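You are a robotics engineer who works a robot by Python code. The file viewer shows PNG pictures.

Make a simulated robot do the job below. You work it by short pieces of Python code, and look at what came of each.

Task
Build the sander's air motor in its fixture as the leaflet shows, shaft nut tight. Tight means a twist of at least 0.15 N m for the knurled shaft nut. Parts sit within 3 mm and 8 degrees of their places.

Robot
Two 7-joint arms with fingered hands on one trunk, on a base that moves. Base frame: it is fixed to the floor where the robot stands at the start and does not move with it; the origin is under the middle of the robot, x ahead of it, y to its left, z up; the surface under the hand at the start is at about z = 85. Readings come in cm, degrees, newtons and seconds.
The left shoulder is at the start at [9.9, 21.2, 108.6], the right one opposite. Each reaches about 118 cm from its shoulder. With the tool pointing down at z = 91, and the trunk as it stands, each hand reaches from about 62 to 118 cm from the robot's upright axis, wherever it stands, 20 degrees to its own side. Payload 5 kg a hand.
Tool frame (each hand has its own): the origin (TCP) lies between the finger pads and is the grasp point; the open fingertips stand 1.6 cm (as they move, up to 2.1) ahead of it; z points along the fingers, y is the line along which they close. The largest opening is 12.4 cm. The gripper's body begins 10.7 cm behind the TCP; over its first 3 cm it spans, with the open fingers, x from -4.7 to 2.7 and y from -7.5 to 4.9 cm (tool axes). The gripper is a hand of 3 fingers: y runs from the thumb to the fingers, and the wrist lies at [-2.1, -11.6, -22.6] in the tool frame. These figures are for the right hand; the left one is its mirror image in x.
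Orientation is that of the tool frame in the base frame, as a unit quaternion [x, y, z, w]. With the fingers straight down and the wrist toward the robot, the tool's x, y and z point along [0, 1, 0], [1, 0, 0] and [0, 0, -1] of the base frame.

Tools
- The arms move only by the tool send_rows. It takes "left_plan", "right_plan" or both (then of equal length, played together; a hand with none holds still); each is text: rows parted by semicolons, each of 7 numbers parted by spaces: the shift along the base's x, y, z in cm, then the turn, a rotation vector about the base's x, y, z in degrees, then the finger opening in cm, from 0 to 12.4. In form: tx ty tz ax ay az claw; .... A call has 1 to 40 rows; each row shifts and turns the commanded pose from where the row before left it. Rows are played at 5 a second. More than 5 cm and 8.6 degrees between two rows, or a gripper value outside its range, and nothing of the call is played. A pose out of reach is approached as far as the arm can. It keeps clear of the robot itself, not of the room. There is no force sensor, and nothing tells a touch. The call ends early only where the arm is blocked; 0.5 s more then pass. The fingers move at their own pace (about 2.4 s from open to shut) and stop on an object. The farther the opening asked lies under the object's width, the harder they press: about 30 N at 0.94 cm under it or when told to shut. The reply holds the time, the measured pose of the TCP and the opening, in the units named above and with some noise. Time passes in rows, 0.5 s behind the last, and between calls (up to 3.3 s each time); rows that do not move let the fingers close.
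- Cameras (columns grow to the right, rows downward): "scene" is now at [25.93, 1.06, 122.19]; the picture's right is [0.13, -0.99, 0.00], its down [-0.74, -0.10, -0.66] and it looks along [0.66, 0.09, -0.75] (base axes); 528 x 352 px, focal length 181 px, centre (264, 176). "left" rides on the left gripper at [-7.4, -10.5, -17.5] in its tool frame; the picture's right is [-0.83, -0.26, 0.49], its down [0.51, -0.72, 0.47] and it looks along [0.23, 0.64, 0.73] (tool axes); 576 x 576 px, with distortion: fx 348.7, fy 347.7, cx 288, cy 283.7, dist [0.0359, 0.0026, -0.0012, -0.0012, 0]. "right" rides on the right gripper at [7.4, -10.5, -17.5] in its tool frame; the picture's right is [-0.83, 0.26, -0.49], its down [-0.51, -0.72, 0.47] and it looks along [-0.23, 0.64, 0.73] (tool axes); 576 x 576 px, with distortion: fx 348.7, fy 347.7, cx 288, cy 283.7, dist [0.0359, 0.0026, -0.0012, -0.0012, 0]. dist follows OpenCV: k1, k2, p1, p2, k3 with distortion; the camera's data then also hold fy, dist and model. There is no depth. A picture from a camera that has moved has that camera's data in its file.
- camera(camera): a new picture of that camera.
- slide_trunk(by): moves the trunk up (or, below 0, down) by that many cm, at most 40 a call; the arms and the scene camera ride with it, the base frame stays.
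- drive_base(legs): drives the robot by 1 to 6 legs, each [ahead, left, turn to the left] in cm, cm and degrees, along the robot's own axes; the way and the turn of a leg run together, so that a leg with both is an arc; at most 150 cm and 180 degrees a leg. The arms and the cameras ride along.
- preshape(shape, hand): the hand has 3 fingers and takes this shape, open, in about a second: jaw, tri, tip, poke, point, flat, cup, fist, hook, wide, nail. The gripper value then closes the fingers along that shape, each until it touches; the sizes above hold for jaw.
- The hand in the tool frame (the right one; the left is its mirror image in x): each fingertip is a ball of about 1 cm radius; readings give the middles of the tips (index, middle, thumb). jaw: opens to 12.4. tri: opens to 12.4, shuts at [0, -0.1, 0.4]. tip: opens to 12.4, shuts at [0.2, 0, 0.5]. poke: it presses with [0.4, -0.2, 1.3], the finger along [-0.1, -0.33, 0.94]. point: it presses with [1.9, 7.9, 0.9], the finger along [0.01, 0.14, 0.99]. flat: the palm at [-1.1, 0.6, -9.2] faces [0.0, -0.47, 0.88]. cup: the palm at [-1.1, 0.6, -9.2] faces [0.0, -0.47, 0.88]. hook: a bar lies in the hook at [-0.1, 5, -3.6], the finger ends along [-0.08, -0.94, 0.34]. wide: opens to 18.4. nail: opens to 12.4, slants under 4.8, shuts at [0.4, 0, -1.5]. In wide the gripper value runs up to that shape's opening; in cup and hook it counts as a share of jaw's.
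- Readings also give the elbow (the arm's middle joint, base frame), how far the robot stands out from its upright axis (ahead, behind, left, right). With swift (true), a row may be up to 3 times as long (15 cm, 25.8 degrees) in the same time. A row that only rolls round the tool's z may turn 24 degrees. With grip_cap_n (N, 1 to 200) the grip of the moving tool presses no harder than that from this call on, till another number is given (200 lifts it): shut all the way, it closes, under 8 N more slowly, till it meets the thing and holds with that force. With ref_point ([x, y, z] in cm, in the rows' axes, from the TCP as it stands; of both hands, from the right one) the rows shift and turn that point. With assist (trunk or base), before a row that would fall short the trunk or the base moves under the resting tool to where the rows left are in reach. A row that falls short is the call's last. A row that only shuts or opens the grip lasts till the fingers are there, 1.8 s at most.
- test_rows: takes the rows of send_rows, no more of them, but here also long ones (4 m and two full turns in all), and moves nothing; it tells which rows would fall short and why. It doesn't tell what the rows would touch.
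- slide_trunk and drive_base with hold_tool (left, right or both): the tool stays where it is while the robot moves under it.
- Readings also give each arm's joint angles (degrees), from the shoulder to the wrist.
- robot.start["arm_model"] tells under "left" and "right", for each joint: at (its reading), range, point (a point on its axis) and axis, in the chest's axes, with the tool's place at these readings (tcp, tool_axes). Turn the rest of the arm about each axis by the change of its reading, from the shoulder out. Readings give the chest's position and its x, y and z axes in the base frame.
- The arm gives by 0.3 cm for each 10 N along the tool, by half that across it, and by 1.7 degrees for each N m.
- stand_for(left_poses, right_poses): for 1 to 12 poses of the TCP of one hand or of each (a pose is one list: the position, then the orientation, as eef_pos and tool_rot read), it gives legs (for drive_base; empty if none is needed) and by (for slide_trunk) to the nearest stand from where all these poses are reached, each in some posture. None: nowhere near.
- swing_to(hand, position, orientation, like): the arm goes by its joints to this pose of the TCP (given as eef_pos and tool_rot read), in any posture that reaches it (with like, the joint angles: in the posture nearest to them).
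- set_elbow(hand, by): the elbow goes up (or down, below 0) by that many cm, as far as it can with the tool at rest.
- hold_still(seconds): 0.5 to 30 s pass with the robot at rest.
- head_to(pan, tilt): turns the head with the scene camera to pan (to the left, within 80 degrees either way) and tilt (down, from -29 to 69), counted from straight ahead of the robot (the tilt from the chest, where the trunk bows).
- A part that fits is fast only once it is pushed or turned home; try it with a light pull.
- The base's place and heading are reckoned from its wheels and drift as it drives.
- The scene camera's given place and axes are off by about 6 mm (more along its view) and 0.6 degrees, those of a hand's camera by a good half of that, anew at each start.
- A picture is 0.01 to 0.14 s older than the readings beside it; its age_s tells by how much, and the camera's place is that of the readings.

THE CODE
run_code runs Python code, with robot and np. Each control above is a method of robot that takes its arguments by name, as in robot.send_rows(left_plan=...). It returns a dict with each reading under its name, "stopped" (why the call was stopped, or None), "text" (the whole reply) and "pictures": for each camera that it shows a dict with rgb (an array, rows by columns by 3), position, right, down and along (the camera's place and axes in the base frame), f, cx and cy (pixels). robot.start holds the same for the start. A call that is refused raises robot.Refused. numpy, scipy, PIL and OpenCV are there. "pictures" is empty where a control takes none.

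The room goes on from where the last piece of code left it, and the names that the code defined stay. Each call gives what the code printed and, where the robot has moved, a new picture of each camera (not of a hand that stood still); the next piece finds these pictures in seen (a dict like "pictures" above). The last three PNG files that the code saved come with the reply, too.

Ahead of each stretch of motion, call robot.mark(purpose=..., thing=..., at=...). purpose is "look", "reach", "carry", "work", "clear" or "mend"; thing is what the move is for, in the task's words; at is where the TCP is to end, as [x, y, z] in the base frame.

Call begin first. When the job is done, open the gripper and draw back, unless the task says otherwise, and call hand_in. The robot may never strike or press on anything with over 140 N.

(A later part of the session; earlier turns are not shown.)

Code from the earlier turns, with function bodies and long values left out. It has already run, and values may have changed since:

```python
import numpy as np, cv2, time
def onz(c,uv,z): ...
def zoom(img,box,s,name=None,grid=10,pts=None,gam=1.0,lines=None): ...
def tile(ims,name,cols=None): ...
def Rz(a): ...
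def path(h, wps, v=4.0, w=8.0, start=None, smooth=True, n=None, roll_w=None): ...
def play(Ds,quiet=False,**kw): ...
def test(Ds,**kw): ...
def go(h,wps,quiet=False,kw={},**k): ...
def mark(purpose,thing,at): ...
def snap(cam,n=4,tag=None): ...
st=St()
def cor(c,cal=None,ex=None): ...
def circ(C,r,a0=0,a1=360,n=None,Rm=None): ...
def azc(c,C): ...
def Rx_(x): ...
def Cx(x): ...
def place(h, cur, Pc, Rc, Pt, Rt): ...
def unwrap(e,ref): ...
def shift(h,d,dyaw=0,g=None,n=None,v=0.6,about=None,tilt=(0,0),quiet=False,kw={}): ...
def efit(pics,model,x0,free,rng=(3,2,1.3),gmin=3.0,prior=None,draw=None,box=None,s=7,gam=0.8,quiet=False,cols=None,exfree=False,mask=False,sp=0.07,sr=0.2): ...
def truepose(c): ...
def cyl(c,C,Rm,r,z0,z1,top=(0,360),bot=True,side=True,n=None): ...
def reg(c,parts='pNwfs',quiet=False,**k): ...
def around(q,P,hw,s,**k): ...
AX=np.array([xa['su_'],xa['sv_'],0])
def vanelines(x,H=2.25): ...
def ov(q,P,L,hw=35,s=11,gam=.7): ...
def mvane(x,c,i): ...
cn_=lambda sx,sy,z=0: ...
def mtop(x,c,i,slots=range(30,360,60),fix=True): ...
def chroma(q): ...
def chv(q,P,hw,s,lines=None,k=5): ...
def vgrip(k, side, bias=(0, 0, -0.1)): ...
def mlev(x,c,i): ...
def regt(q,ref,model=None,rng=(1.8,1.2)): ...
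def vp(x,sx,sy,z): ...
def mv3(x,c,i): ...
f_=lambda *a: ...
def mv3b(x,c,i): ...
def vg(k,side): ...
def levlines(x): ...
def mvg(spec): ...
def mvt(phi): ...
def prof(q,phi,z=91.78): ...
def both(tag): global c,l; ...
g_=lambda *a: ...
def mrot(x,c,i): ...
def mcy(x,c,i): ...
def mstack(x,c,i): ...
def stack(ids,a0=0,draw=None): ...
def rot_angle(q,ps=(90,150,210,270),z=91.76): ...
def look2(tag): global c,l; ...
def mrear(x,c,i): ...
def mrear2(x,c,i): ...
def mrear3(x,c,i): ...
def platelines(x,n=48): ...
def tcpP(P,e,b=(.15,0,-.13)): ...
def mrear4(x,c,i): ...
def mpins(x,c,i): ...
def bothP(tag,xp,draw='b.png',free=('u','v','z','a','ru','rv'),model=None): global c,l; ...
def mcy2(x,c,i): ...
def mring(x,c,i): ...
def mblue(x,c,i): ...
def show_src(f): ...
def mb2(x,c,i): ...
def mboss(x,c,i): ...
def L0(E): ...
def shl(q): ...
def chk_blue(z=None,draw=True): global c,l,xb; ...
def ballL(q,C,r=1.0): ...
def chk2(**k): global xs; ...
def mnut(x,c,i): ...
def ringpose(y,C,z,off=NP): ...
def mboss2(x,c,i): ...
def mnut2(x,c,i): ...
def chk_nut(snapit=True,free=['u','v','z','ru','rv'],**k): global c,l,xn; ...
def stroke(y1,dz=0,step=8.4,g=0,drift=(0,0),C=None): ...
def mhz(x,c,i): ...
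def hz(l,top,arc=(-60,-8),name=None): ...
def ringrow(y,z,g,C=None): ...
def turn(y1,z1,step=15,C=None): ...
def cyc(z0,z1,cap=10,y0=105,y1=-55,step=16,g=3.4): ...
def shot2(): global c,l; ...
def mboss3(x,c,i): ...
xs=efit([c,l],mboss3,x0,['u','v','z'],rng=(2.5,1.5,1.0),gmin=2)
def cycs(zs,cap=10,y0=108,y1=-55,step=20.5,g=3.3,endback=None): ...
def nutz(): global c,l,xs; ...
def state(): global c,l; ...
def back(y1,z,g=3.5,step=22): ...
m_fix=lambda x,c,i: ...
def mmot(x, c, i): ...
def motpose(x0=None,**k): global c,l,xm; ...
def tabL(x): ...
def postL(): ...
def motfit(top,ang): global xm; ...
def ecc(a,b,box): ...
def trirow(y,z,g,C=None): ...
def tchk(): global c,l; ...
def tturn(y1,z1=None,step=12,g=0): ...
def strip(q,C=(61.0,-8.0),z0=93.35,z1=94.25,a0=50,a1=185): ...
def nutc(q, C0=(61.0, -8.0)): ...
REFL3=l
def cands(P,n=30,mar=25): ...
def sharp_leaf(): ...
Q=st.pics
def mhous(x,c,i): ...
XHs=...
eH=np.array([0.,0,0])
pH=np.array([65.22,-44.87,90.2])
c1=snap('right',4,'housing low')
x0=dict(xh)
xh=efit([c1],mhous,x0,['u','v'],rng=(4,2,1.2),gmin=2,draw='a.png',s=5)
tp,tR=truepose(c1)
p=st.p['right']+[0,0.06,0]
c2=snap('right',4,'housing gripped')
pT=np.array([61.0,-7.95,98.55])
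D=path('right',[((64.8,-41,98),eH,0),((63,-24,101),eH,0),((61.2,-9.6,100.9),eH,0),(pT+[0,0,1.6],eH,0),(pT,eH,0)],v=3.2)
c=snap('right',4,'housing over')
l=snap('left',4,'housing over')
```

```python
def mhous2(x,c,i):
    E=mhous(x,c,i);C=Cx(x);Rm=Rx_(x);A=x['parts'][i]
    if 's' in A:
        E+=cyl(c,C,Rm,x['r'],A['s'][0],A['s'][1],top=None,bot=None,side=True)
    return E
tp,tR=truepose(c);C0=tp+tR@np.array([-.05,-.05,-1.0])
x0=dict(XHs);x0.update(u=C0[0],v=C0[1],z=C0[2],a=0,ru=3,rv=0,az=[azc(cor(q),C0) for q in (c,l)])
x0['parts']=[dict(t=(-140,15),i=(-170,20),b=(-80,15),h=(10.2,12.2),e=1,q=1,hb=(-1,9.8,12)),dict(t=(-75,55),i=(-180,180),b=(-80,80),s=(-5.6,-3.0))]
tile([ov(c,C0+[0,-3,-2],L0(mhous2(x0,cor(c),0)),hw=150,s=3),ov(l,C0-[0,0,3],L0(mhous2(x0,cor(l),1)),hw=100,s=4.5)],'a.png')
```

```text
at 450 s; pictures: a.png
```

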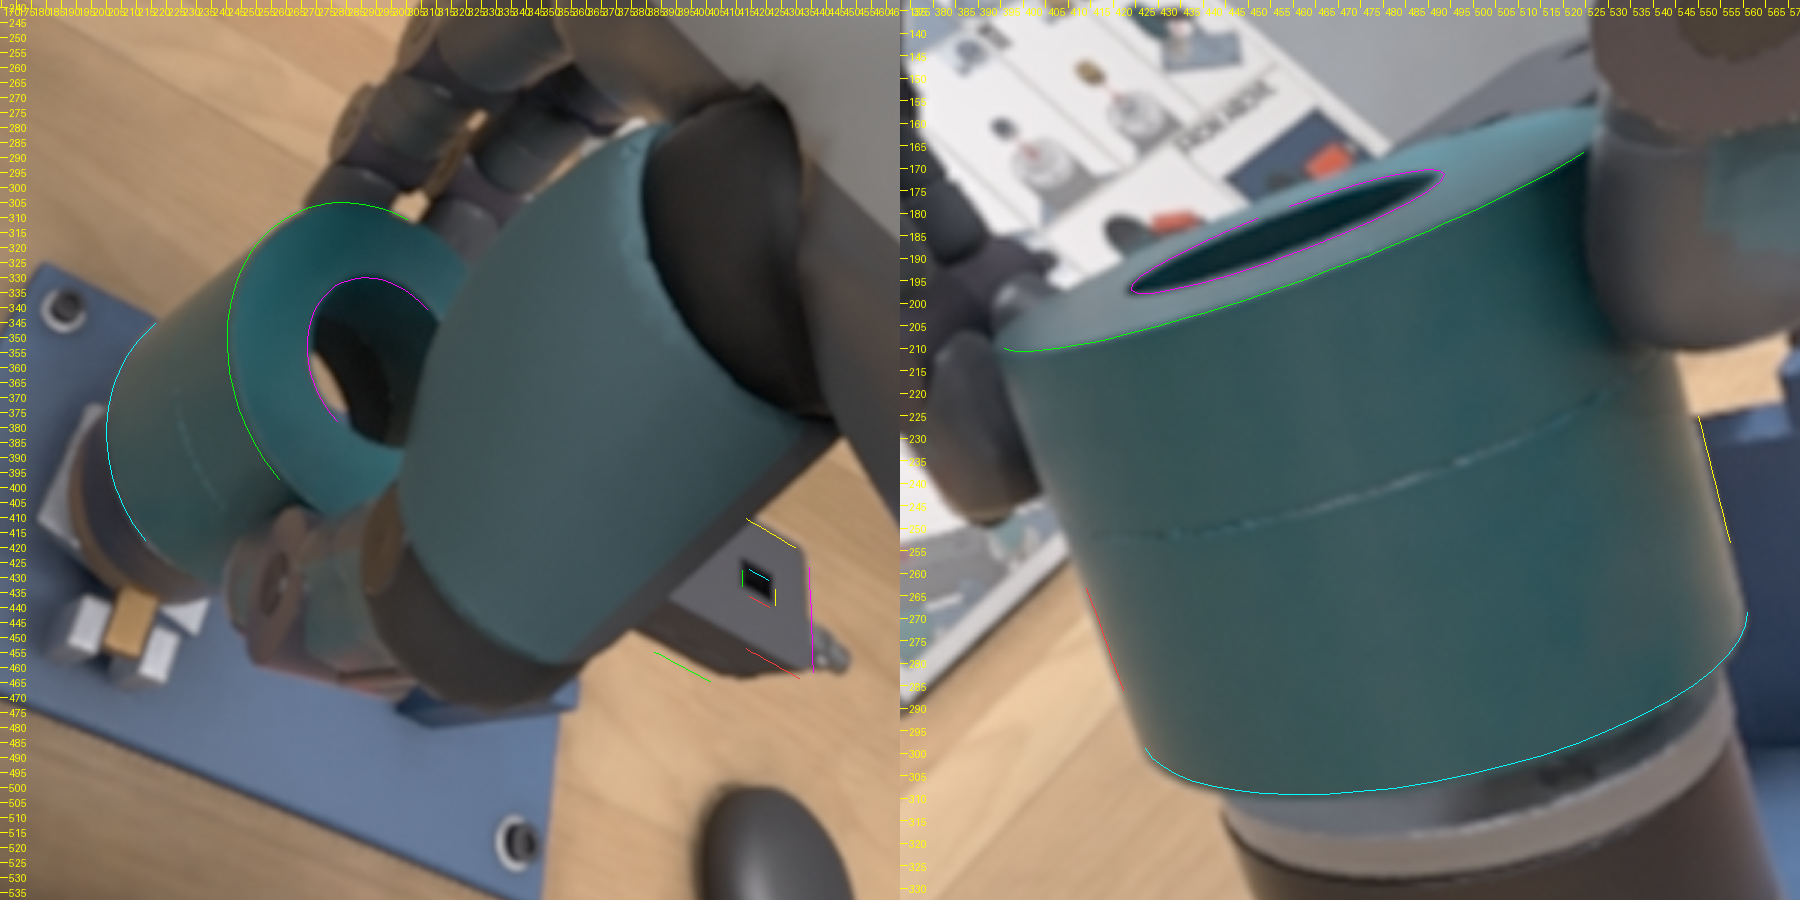

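```python
xh=efit([c,l],mhous2,x0,['u','v','z','a','ru','rv'],rng=(3,2,1.2),gmin=2)
xh2=efit([c,l],mhous2,xh,['u','v','z','a','ru','rv','r','h','qa','qb','l'],rng=(2,1.2),gmin=2)
Rq=Rx_(xh);print('bottom centre',Cx(xh)-Rq[:,2]*xh['h'],'handle at saddle',Cx(xh)+Rq@np.array([0,-9.8,-2.67]))
# saddle pictures
for k in cands((61.05,-17.7,92.5),14): print(k)
```

```text
u=61.097(0.00) v=-8.025(0.01) z=99.250(0.00) a=0.876(0.05) ru=3.482(0.04) rv=0.406(0.06) | n [(152, 158), (108, 114)] med 0.23 
u=61.107(0.01) v=-8.046(0.01) z=99.247(0.00) a=0.846(0.05) ru=3.503(0.05) rv=0.332(0.06) r=3.393(0.00) h=5.956(0.01) qa=0.610(0.02) qb=0.978(0.03) l=12.476(0.02) | n [(152, 158), (114, 114)] med 0.16 
bottom centre [61.06 -7.67 93.38] handle at saddle [ 61.23 -17.64  95.99]
(17.2, 63, 'right', [279.0, 545.0], -152, 59, True)
(17.4, 61, 'right', [277.0, 538.0], -151, 60, True)
(17.7, 66, 'right', [272.0, 537.0], -151, 61, True)
(18.0, 17, 'right', [127.0, 479.0], -85, 78, True)
(18.2, 175, 'right', [163.0, 406.0], -137, 40, True)
(18.2, 177, 'right', [162.0, 405.0], -136, 40, True)
(18.2, 181, 'right', [162.0, 405.0], -137, 40, True)
(18.2, 207, 'right', [163.0, 407.0], -137, 40, True)
(18.2, 209, 'right', [163.0, 407.0], -137, 40, True)
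(18.2, 211, 'right', [162.0, 406.0], -137, 40, True)
(18.2, 215, 'right', [164.0, 405.0], -137, 40, True)
(18.3, 171, 'right', [163.0, 405.0], -137, 40, True)
(18.3, 173, 'right', [163.0, 405.0], -137, 40, True)
(18.3, 179, 'right', [163.0, 406.0], -137, 40, True)
at 450 s; pictures: none, as the robot has not moved
```

```python
P=(61.05,-17.7,92.3)
tile([around(Q[i],P,75,4,gam=.55) for i in (17,175,254,284,319,249)],'a.png',cols=3)
```

```text
at 450 s; pictures: a.png
```

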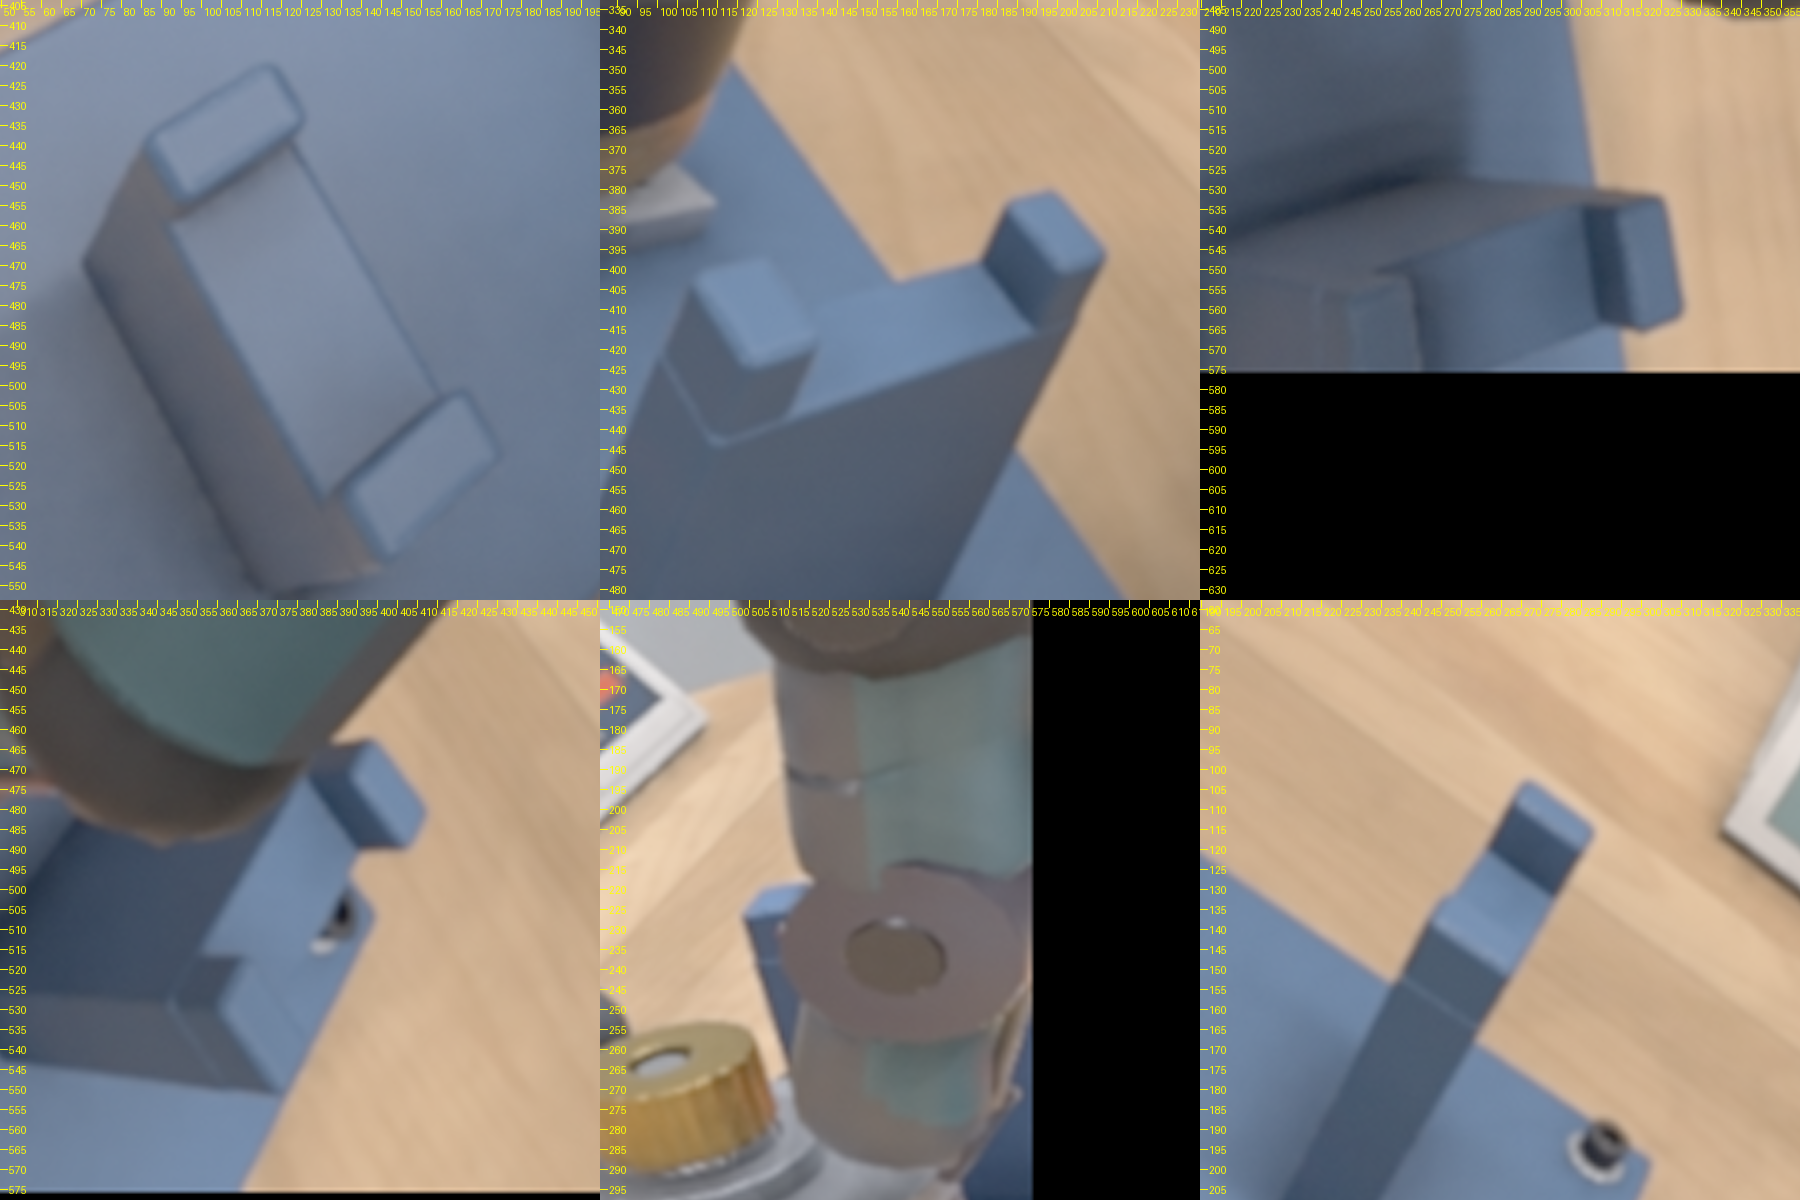

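```python
print([onz(cor(Q[17]),uv,92.86).round(2) for uv in ((97,454),(126,435),(136,526),(165,501))])
print([onz(cor(Q[175]),uv,92.86).round(2) for uv in ((137,417),(125,397),(185,384),(198,402))])
def mcy3(x,c,i):
    az=azc(c,AX);E=[]
    if c['cam']=='left':
        E=[circ(np.array([x['u'],x['v'],92.44]),2.9,az-60,az+60,20),circ(np.array([x['u2'],x['v2'],89.45]),2.885,az-75,az+70,24),circ(np.array([x['u2'],x['v2'],88.25]),2.885,az-70,az+60,24)]
    else:
        E=[circ(np.array([x['u2'],x['v2'],89.45]),2.885,az-60,az+10,14),circ(np.array([x['u2'],x['v2'],88.25]),2.885,az-60,az+10,14)]
    return E
xc=efit([c,l],mcy3,dict(u=61,v=-8,u2=61.03,v2=-7.95),['u','v','u2','v2'],rng=(2,1.2),gmin=2,draw='a.png',s=5)
xs=efit([Q[318],Q[319]],mboss3,xs,['u','v','z'],rng=(2.5,1.5,1.0),gmin=2)
```

```text
[array([ 59.56, -18.23,  92.86]), array([ 59.56, -17.04,  92.86]), array([ 62.69, -18.26,  92.86]), array([ 62.7 , -17.03,  92.86])]
[array([ 59.39, -18.2 ,  92.86]), array([ 59.44, -16.99,  92.86]), array([ 62.54, -17.04,  92.86]), array([ 62.47, -18.35,  92.86])]
u=61.101(0.02) v=-8.053(0.01) u2=61.056(0.01) v2=-7.887(0.01) | n [(24, 28), (62, 68)] med 0.21 
u=61.034(0.01) v=-7.921(0.01) z=92.914(0.01) | n [(42, 44), (63, 64)] med 0.19
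at 450 s; pictures: a.png
```

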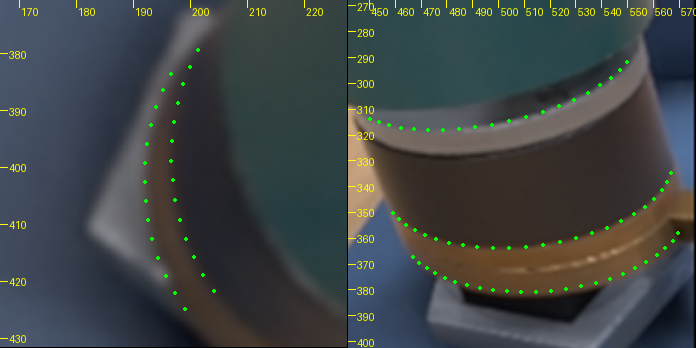

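```python
for k in ('r','h','qa','qb','l'): xh[k]=xh2[k]
xh['h']=5.93;xh['r']=3.39
Pt=np.array([61.05,-7.94,98.75])
p,e=place('right',truepose(c),Cx(xh),Rx_(xh),Pt,Rz(0.21));e=unwrap(e,0);print(p,e)
go('right',[(p,e,0)],n=3)
def chk_h(top=None,draw=True,parts=None,**k):
    global c,l,xh
    c=snap('right',4,'housing');l=snap('left',4,'housing');regt(l,REFL3,m_fix);reg(c,'pNwft')
    x0=dict(xh);x0.update(k)
    if top is not None: x0.update(u=top[0],v=top[1],z=top[2])
    if parts: x0['parts']=parts
    x0['az']=[azc(cor(q),Cx(x0)) for q in (c,l)]
    xh=efit([c,l],mhous2,x0,['u','v','z','a','ru','rv'],rng=(3.5,2,1.2),gmin=2)
    Rq=Rx_(xh);print('bottom centre',Cx(xh)-Rq[:,2]*xh['h'],'handle at saddle',Cx(xh)+Rq@np.array([0,-9.8,-2.67]))
    C0=Cx(xh)
    tile([ov(c,C0+[0,-3,-2],L0(mhous2(xh,cor(c),0)),hw=150,s=3),ov(l,C0-[0,0,4.5],L0(mhous2(xh,cor(l),1)),hw=100,s=4.5)],'a.png')
chk_h(Pt,a=.2,ru=0,rv=0)
```

```text
[60.96 -7.92 98.05] [-0.65 -0.41 -3.48]
t 451.8 chest [-5.82, -15.26, 109.81]
right cmd [60.96 -7.92 98.05] [-0.65 -0.41 -3.48] g0.00 | dp [-0.08 -0.01 -0.2 ] dr [-0.29 -0.03 -0.28] w 5.68 q [146.1, 23.8, -100.6, 100.4, 69.8, -79.5, 79.0] tips [[1.33, 3.75, 0.56], [-1.34, 3.93, 0.51], [-0.01, -4.07, 0.25]]
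328 left true-cmd [ 0.26 -0.06 -0.03] [-0.21 -0.2   0.13] trk med 1.02
reg 327 right score 78 true-cmd [-0.04 -0.17 -0.37] [-0.43 -0.25 -0.54]
u=60.898(0.01) v=-8.093(0.01) z=98.748(0.00) a=0.208(0.05) ru=-0.056(0.04) rv=-0.456(0.08) | n [(153, 158), (113, 114)] med 0.24 
bottom centre [60.95 -8.1  92.82] handle at saddle [ 60.95 -17.9   96.09]
at 452 s; pictures: scene, right, a.png
```

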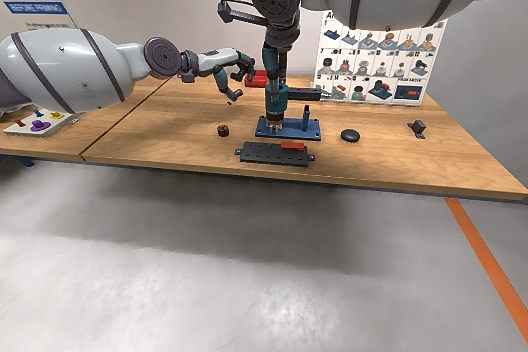

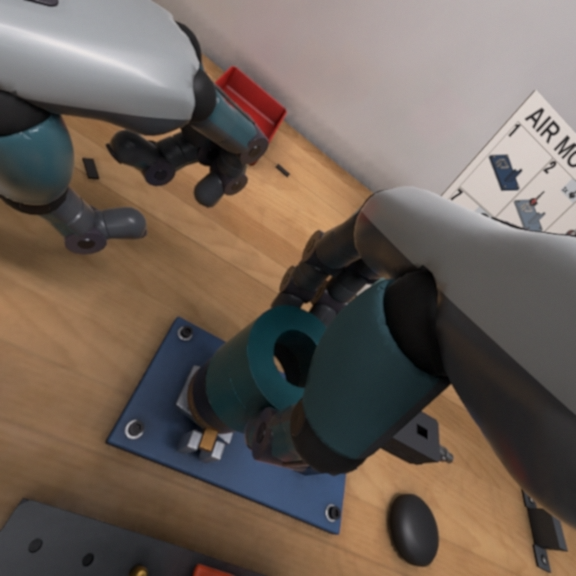

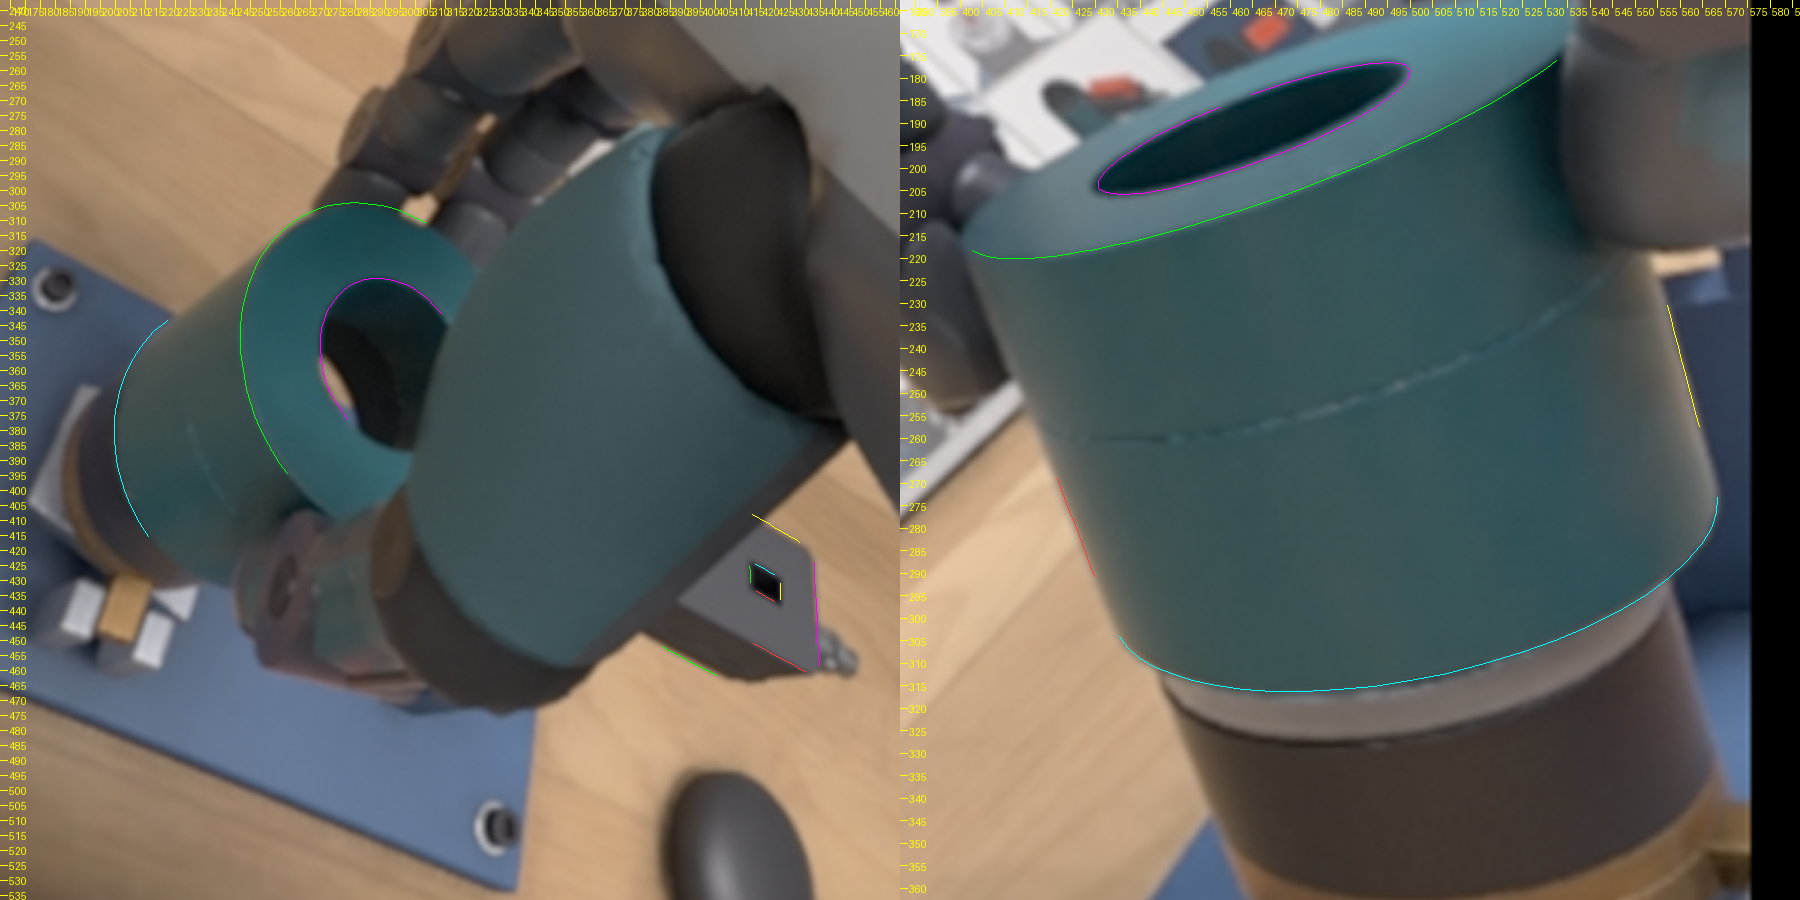

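```python
shift('right',(0.09,0.09,-.1),about=(60.95,-8.1,92.8),tilt=(0,.35),n=2)
chk_h((61.02,-8.0,98.65))
```

```text
t 452.5 chest [-5.82, -15.25, 109.81]
right cmd [61.08 -7.83 97.95] [-0.65 -0.06 -3.49] g0.00 | dp [-0.15 -0.04 -0.15] dr [-0.04  0.07 -0.38] w 5.68 q [145.9, 23.7, -100.4, 99.9, 70.3, -79.5, 78.6] tips [[1.33, 3.75, 0.56], [-1.34, 3.93, 0.51], [-0.01, -4.07, 0.25]]
330 left true-cmd [ 0.25 -0.05 -0.01] [-0.21 -0.21  0.1 ] trk med 1.10
reg 329 right score 80 true-cmd [-0.07 -0.16 -0.33] [-0.45 -0.08 -0.52]
u=60.998(0.01) v=-7.989(0.01) z=98.699(0.00) a=0.170(0.05) ru=0.051(0.04) rv=0.187(0.08) | n [(154, 158), (113, 114)] med 0.25 
bottom centre [60.98 -7.98 92.77] handle at saddle [ 61.02 -17.79  96.02]
at 452 s; pictures: scene, a.png
```

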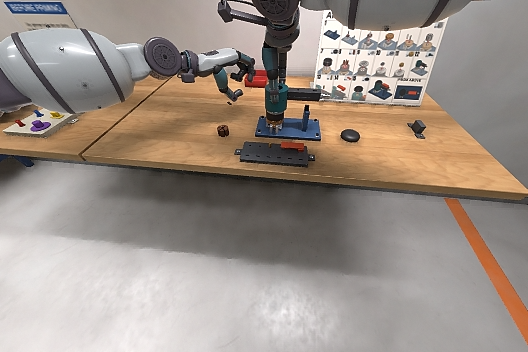

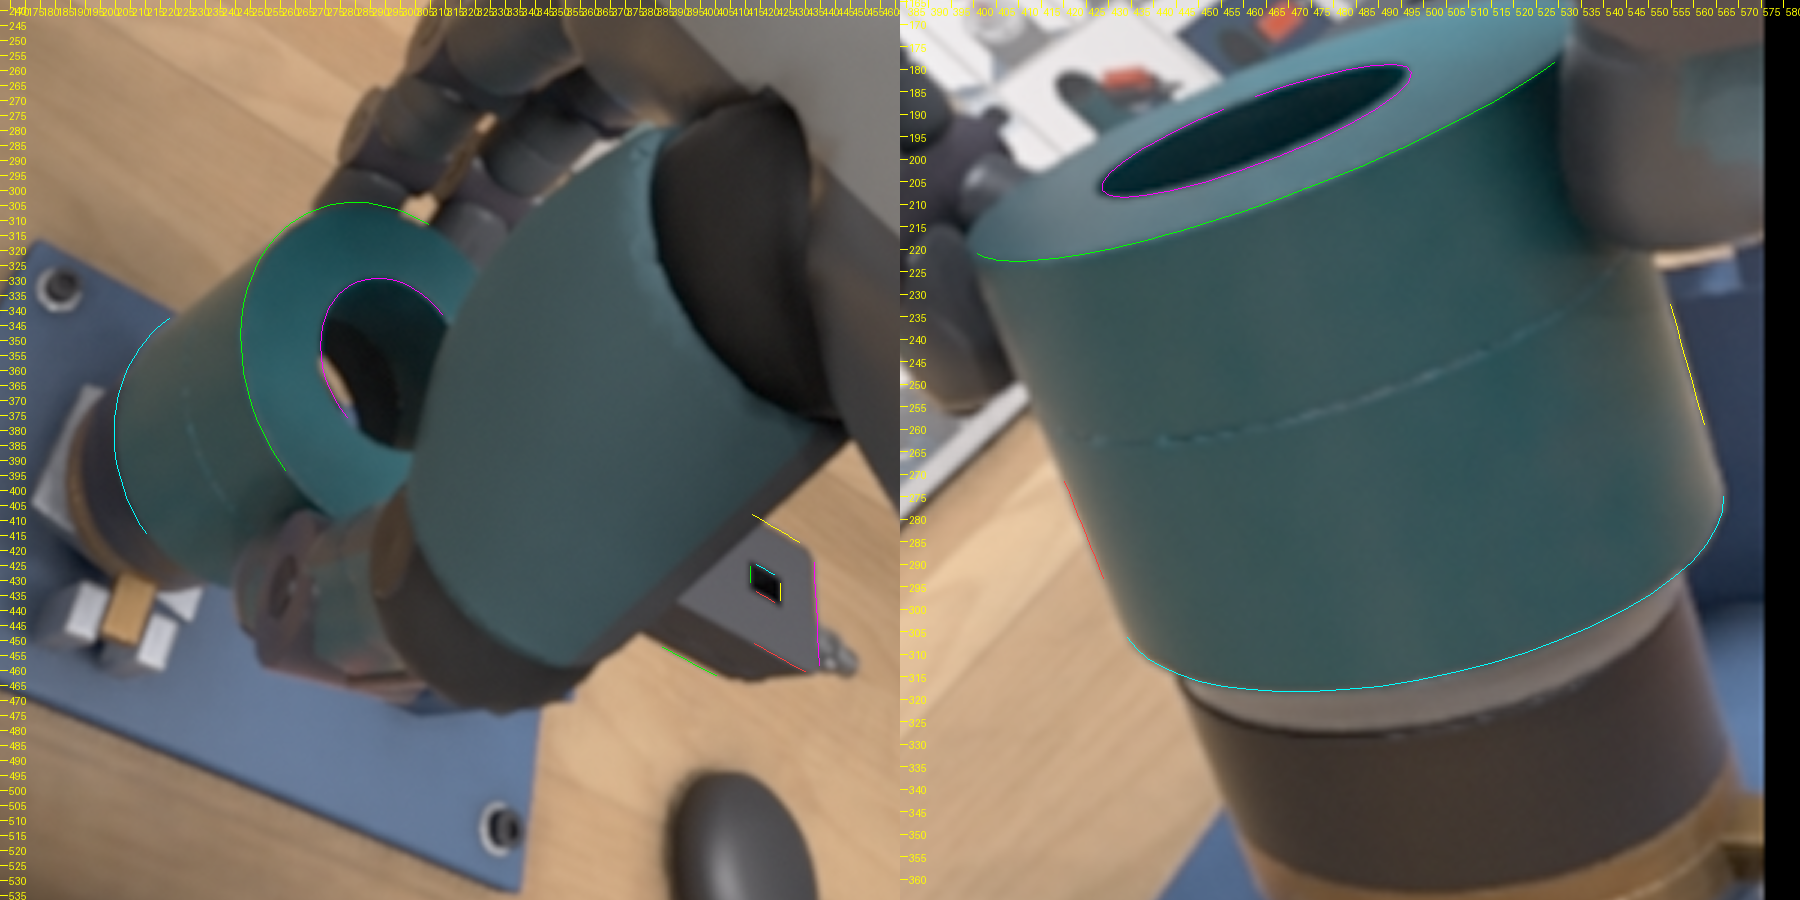

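```python
p=st.p['right'].copy();e=st.e['right'].copy()
D=np.array([np.r_[p+d,e,0] for d in ([0,0,0],[.06,0,-.1],[.06,0,-.3],[.06,0,-.5],[.06,0.01,-.7],[.06,.03,-.9],[.06,.04,-1.1])])
play({'right':D})
chk_h((61.04,-7.96,97.65))
print(c['tips'].tolist())
```

```text
t 454.0 chest [-5.68, -15.31, 109.57]
right cmd [61.14 -7.79 96.85] [-0.65 -0.06 -3.49] g0.00 | dp [-0.16  0.04 -0.24] dr [-0.04  0.07 -0.38] w 5.61 q [145.9, 23.5, -101.3, 100.0, 69.9, -78.7, 79.3] tips [[1.22, 3.81, 0.51], [-1.03, 3.98, 0.54], [0.0, -4.13, 0.42]]
332 left true-cmd [ 0.23 -0.03  0.  ] [-0.19 -0.22  0.09] trk med 2.32
reg 331 right score 83 true-cmd [-0.1  -0.   -0.15] [-0.24 -0.02 -0.32]
u=61.061(0.01) v=-7.881(0.00) z=97.620(0.00) a=0.681(0.05) ru=0.183(0.04) rv=0.484(0.06) | n [(152, 158), (113, 114)] med 0.2 
bottom centre [61.01 -7.86 91.69] handle at saddle [ 61.15 -17.67  94.92]
[[1.22, 3.81, 0.51], [-1.03, 3.98, 0.54], [0.0, -4.13, 0.42]]
at 454 s; pictures: scene, right, a.png
```

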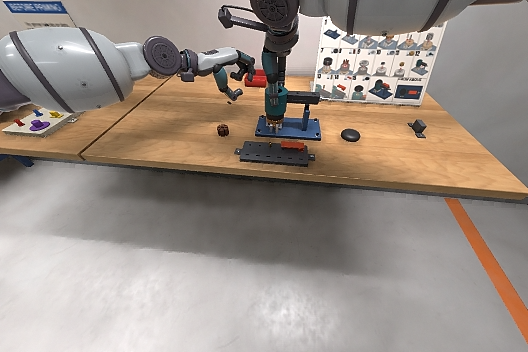

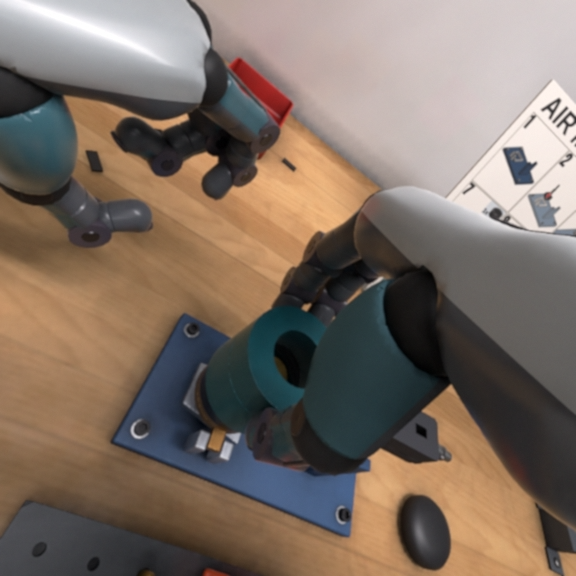

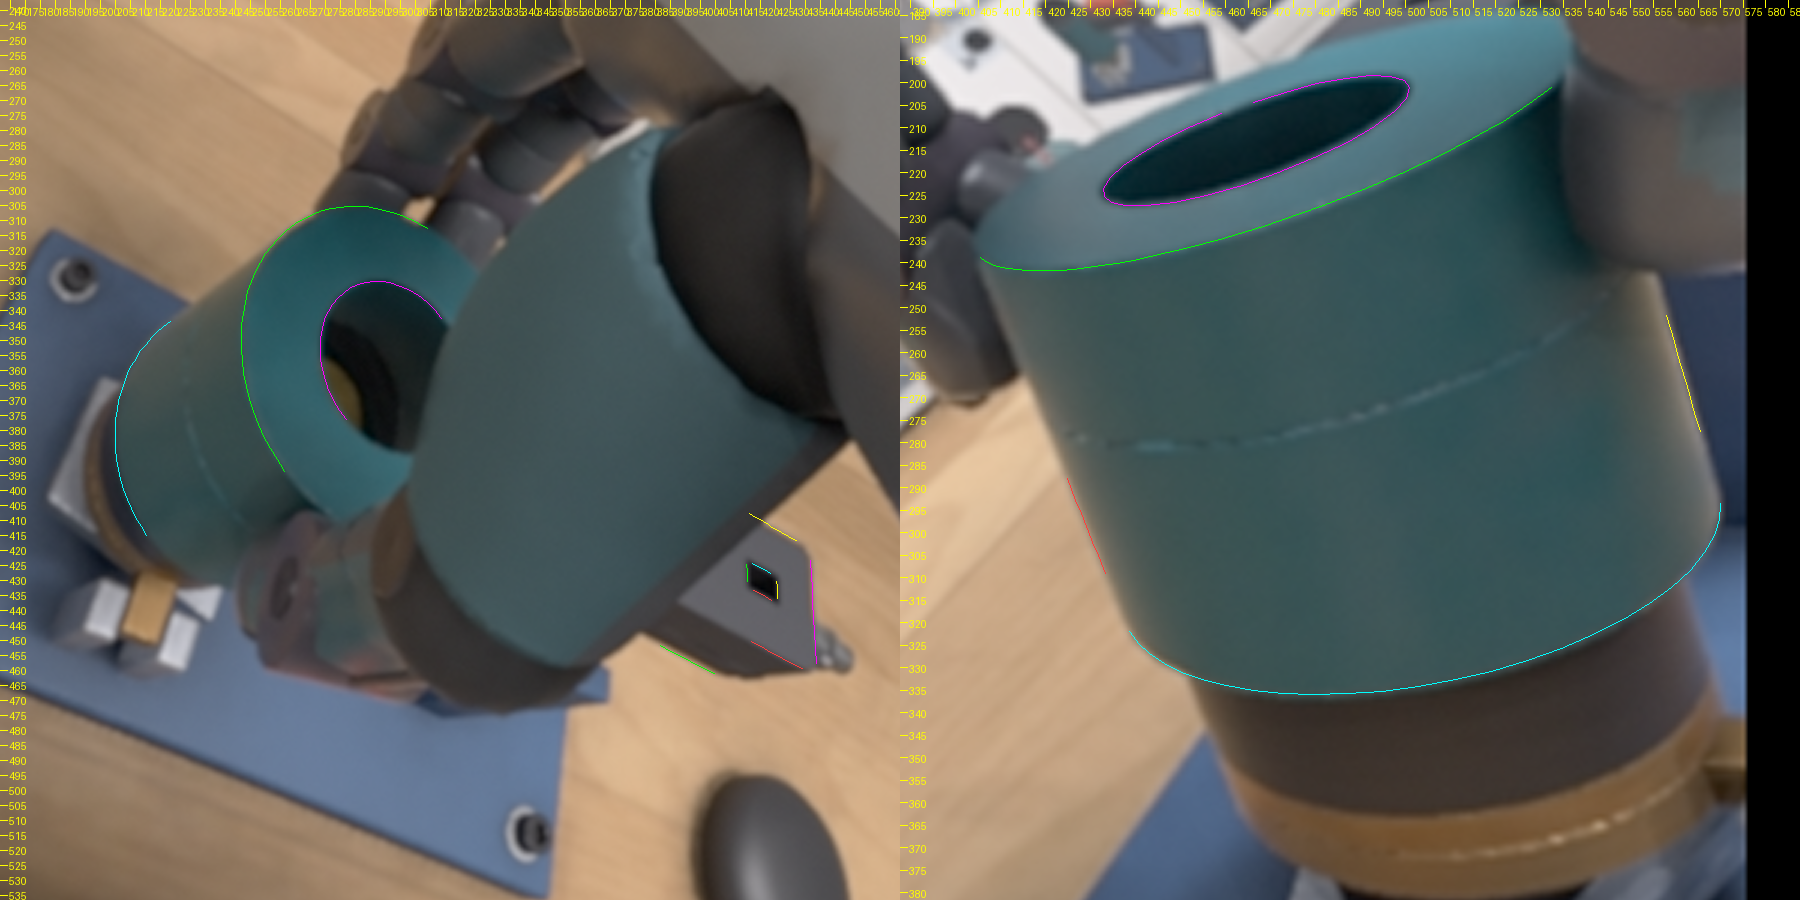

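```python
shift('right',(0.0,-0.04,-1.8),dyaw=-.3,about=(61.05,-7.9,92),n=6)
chk_h((61.05,-7.92,95.8),a=.35)
print(c['tips'].tolist())
```

```text
t 455.5 chest [-5.67, -15.31, 109.56]
right cmd [61.14 -7.84 95.05] [-0.95 -0.06 -3.49] g0.00 | dp [-0.05  0.08 -0.07] dr [-0.2   0.1  -0.08] w 5.23 q [144.5, 23.5, -101.8, 100.4, 68.4, -78.4, 80.2] tips [[1.18, 3.48, 0.5], [-1.15, 3.61, 0.4], [0.07, -3.92, 0.47]]
334 left true-cmd [ 0.24 -0.05 -0.  ] [-0.25 -0.21  0.15] trk med 3.64
reg 333 right score 77 true-cmd [-0.05 -0.03 -0.18] [-0.07 -0.01 -0.46]
u=61.120(0.01) v=-8.041(0.01) z=95.666(0.01) a=0.360(0.05) ru=1.815(0.04) rv=0.800(0.08) | n [(152, 158), (106, 114)] med 0.21 
bottom centre [61.04 -7.85 89.74] handle at saddle [ 61.14 -17.75  92.69]
[[1.18, 3.48, 0.5], [-1.15, 3.61, 0.4], [0.07, -3.92, 0.47]]
at 456 s; pictures: scene, right, a.png
```

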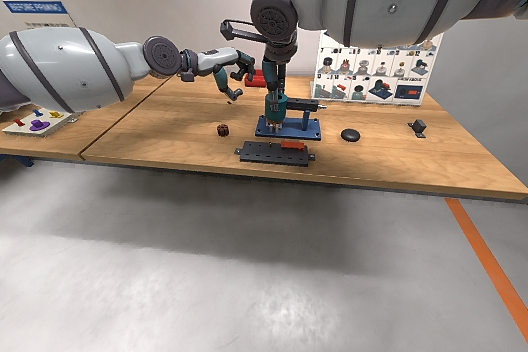

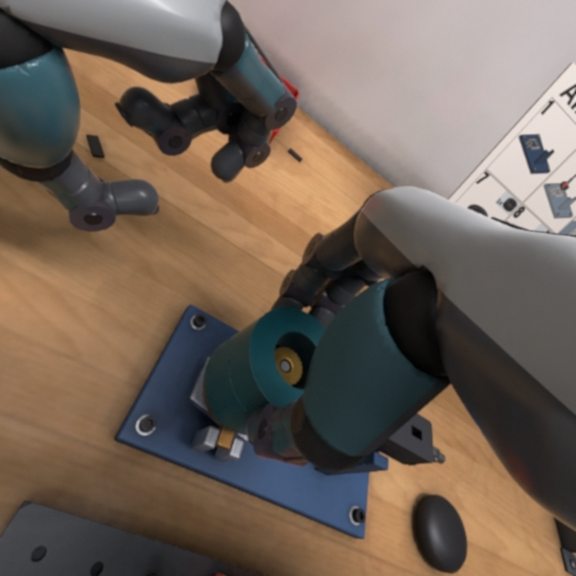

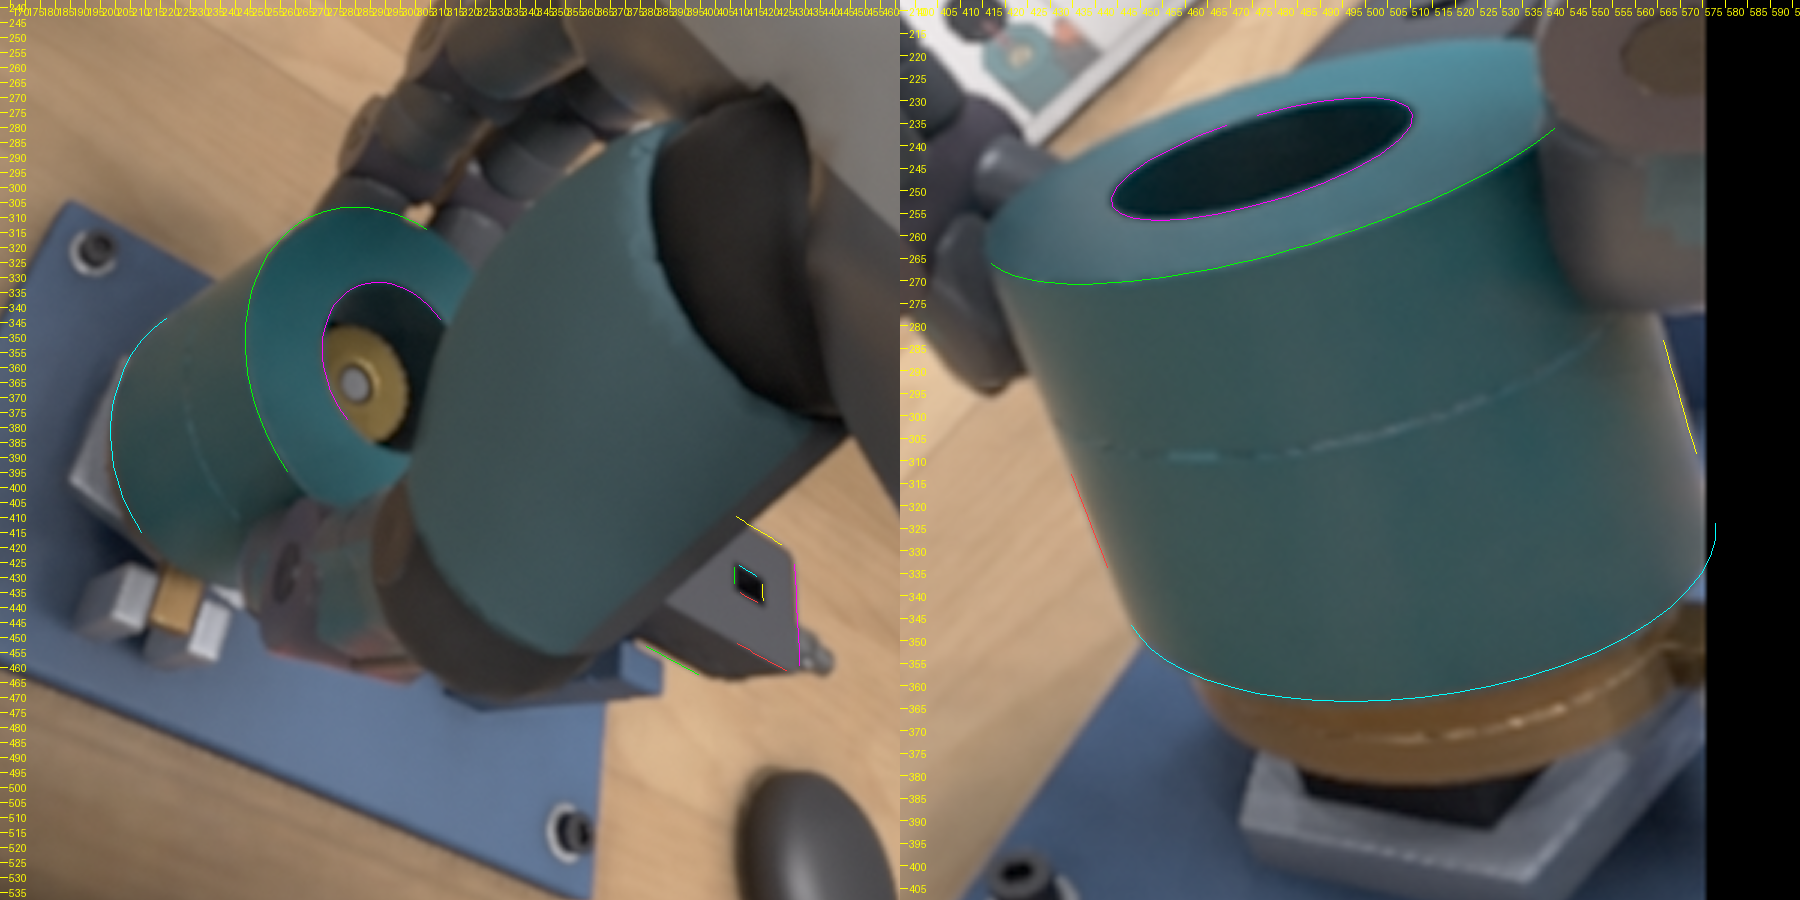

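```python
shift('right',(-0.03,0.0,-.9),n=4)
chk_h((61.07,-7.95,94.8),ru=.5)
print(c['tips'].tolist())
```

```text
t 456.6 chest [-5.88, -15.31, 110.18]
right cmd [61.11 -7.84 94.15] [-0.95 -0.06 -3.49] g0.00 | dp [ 0.06  0.14 -0.12] dr [-0.3   0.03 -0.15] w 5.23 q [143.2, 23.4, -102.2, 100.6, 67.1, -78.1, 80.9] tips [[1.18, 3.48, 0.5], [-1.15, 3.61, 0.4], [0.07, -3.92, 0.47]]
336 left true-cmd [ 0.24 -0.04 -0.02] [-0.19 -0.21  0.14] trk med 1.57
reg 335 right score 67 true-cmd [-0.02 -0.14 -0.19] [-0.27 -0.15 -0.48]
u=61.087(0.01) v=-8.085(0.01) z=94.842(0.01) a=0.526(0.05) ru=-0.059(0.04) rv=0.612(0.11) | n [(153, 158), (95, 114)] med 0.27 
bottom centre [61.02 -8.09 88.91] handle at saddle [ 61.15 -17.89  92.18]
[[1.18, 3.48, 0.5], [-1.15, 3.61, 0.4], [0.07, -3.92, 0.47]]
at 457 s; pictures: scene, right, a.png
```

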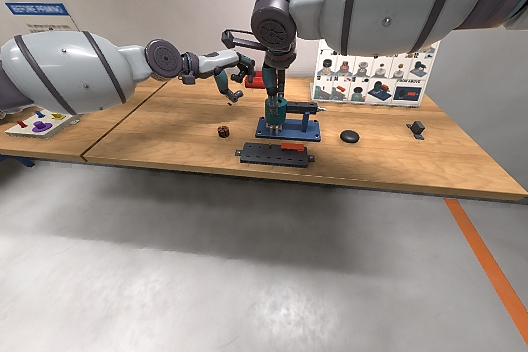

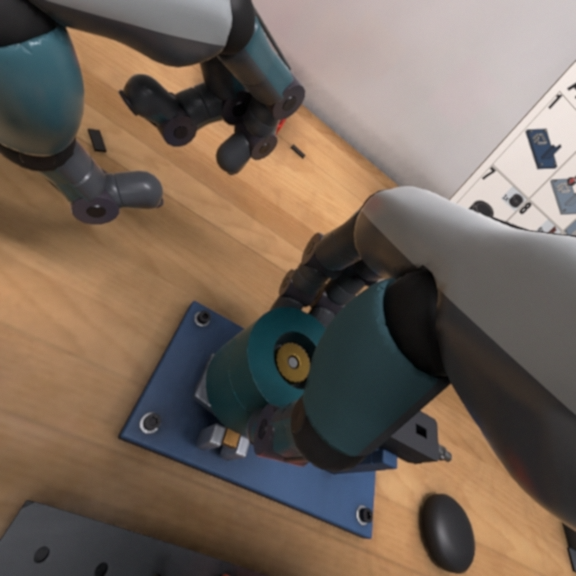

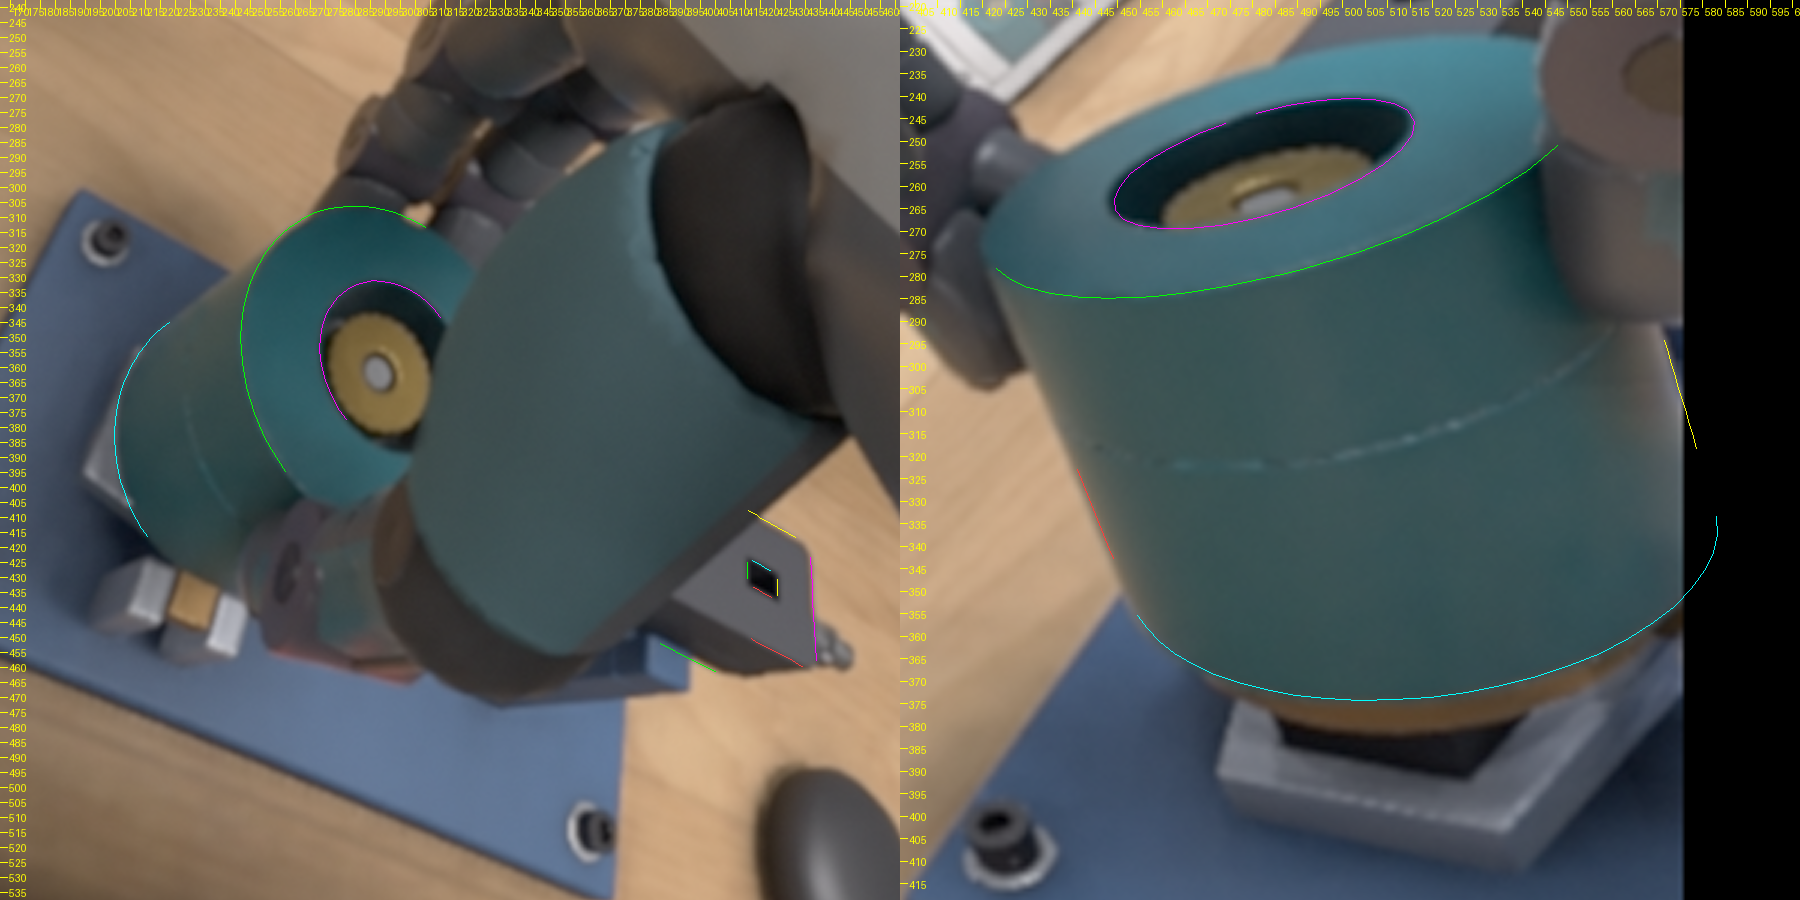

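```python
mark('work','housing',st.p['right']+[0,0,-.35])
shift('right',(-0.02,0.06,-.35),n=2)
chk_h((61.07,-8.0,94.8))
print(c['tips'].tolist())
```

```text
t 457.3 chest [-5.92, -15.34, 110.19]
right cmd [61.09 -7.78 93.8 ] [-0.95 -0.06 -3.49] g0.00 | dp [-0.14  0.11  0.23] dr [-0.26 -0.22 -0.14] w 5.21 q [143.1, 23.4, -102.2, 100.6, 66.8, -78.1, 81.0] tips [[1.18, 3.48, 0.5], [-1.15, 3.61, 0.4], [0.07, -3.92, 0.47]]
338 left true-cmd [ 0.27 -0.14 -0.02] [-0.4  -0.19  0.33] trk med 1.73
reg 337 right score 64 true-cmd [-0.  -0.1  0.1] [-0.31 -0.39 -0.65]
u=61.083(0.01) v=-7.994(0.01) z=94.793(0.01) a=0.454(0.05) ru=-0.479(0.04) rv=0.102(0.09) | n [(152, 158), (98, 114)] med 0.22 
bottom centre [61.07 -8.04 88.86] handle at saddle [ 61.16 -17.82  92.21]
[[1.18, 3.48, 0.5], [-1.15, 3.61, 0.4], [0.07, -3.92, 0.47]]
at 457 s; pictures: scene, a.png
```

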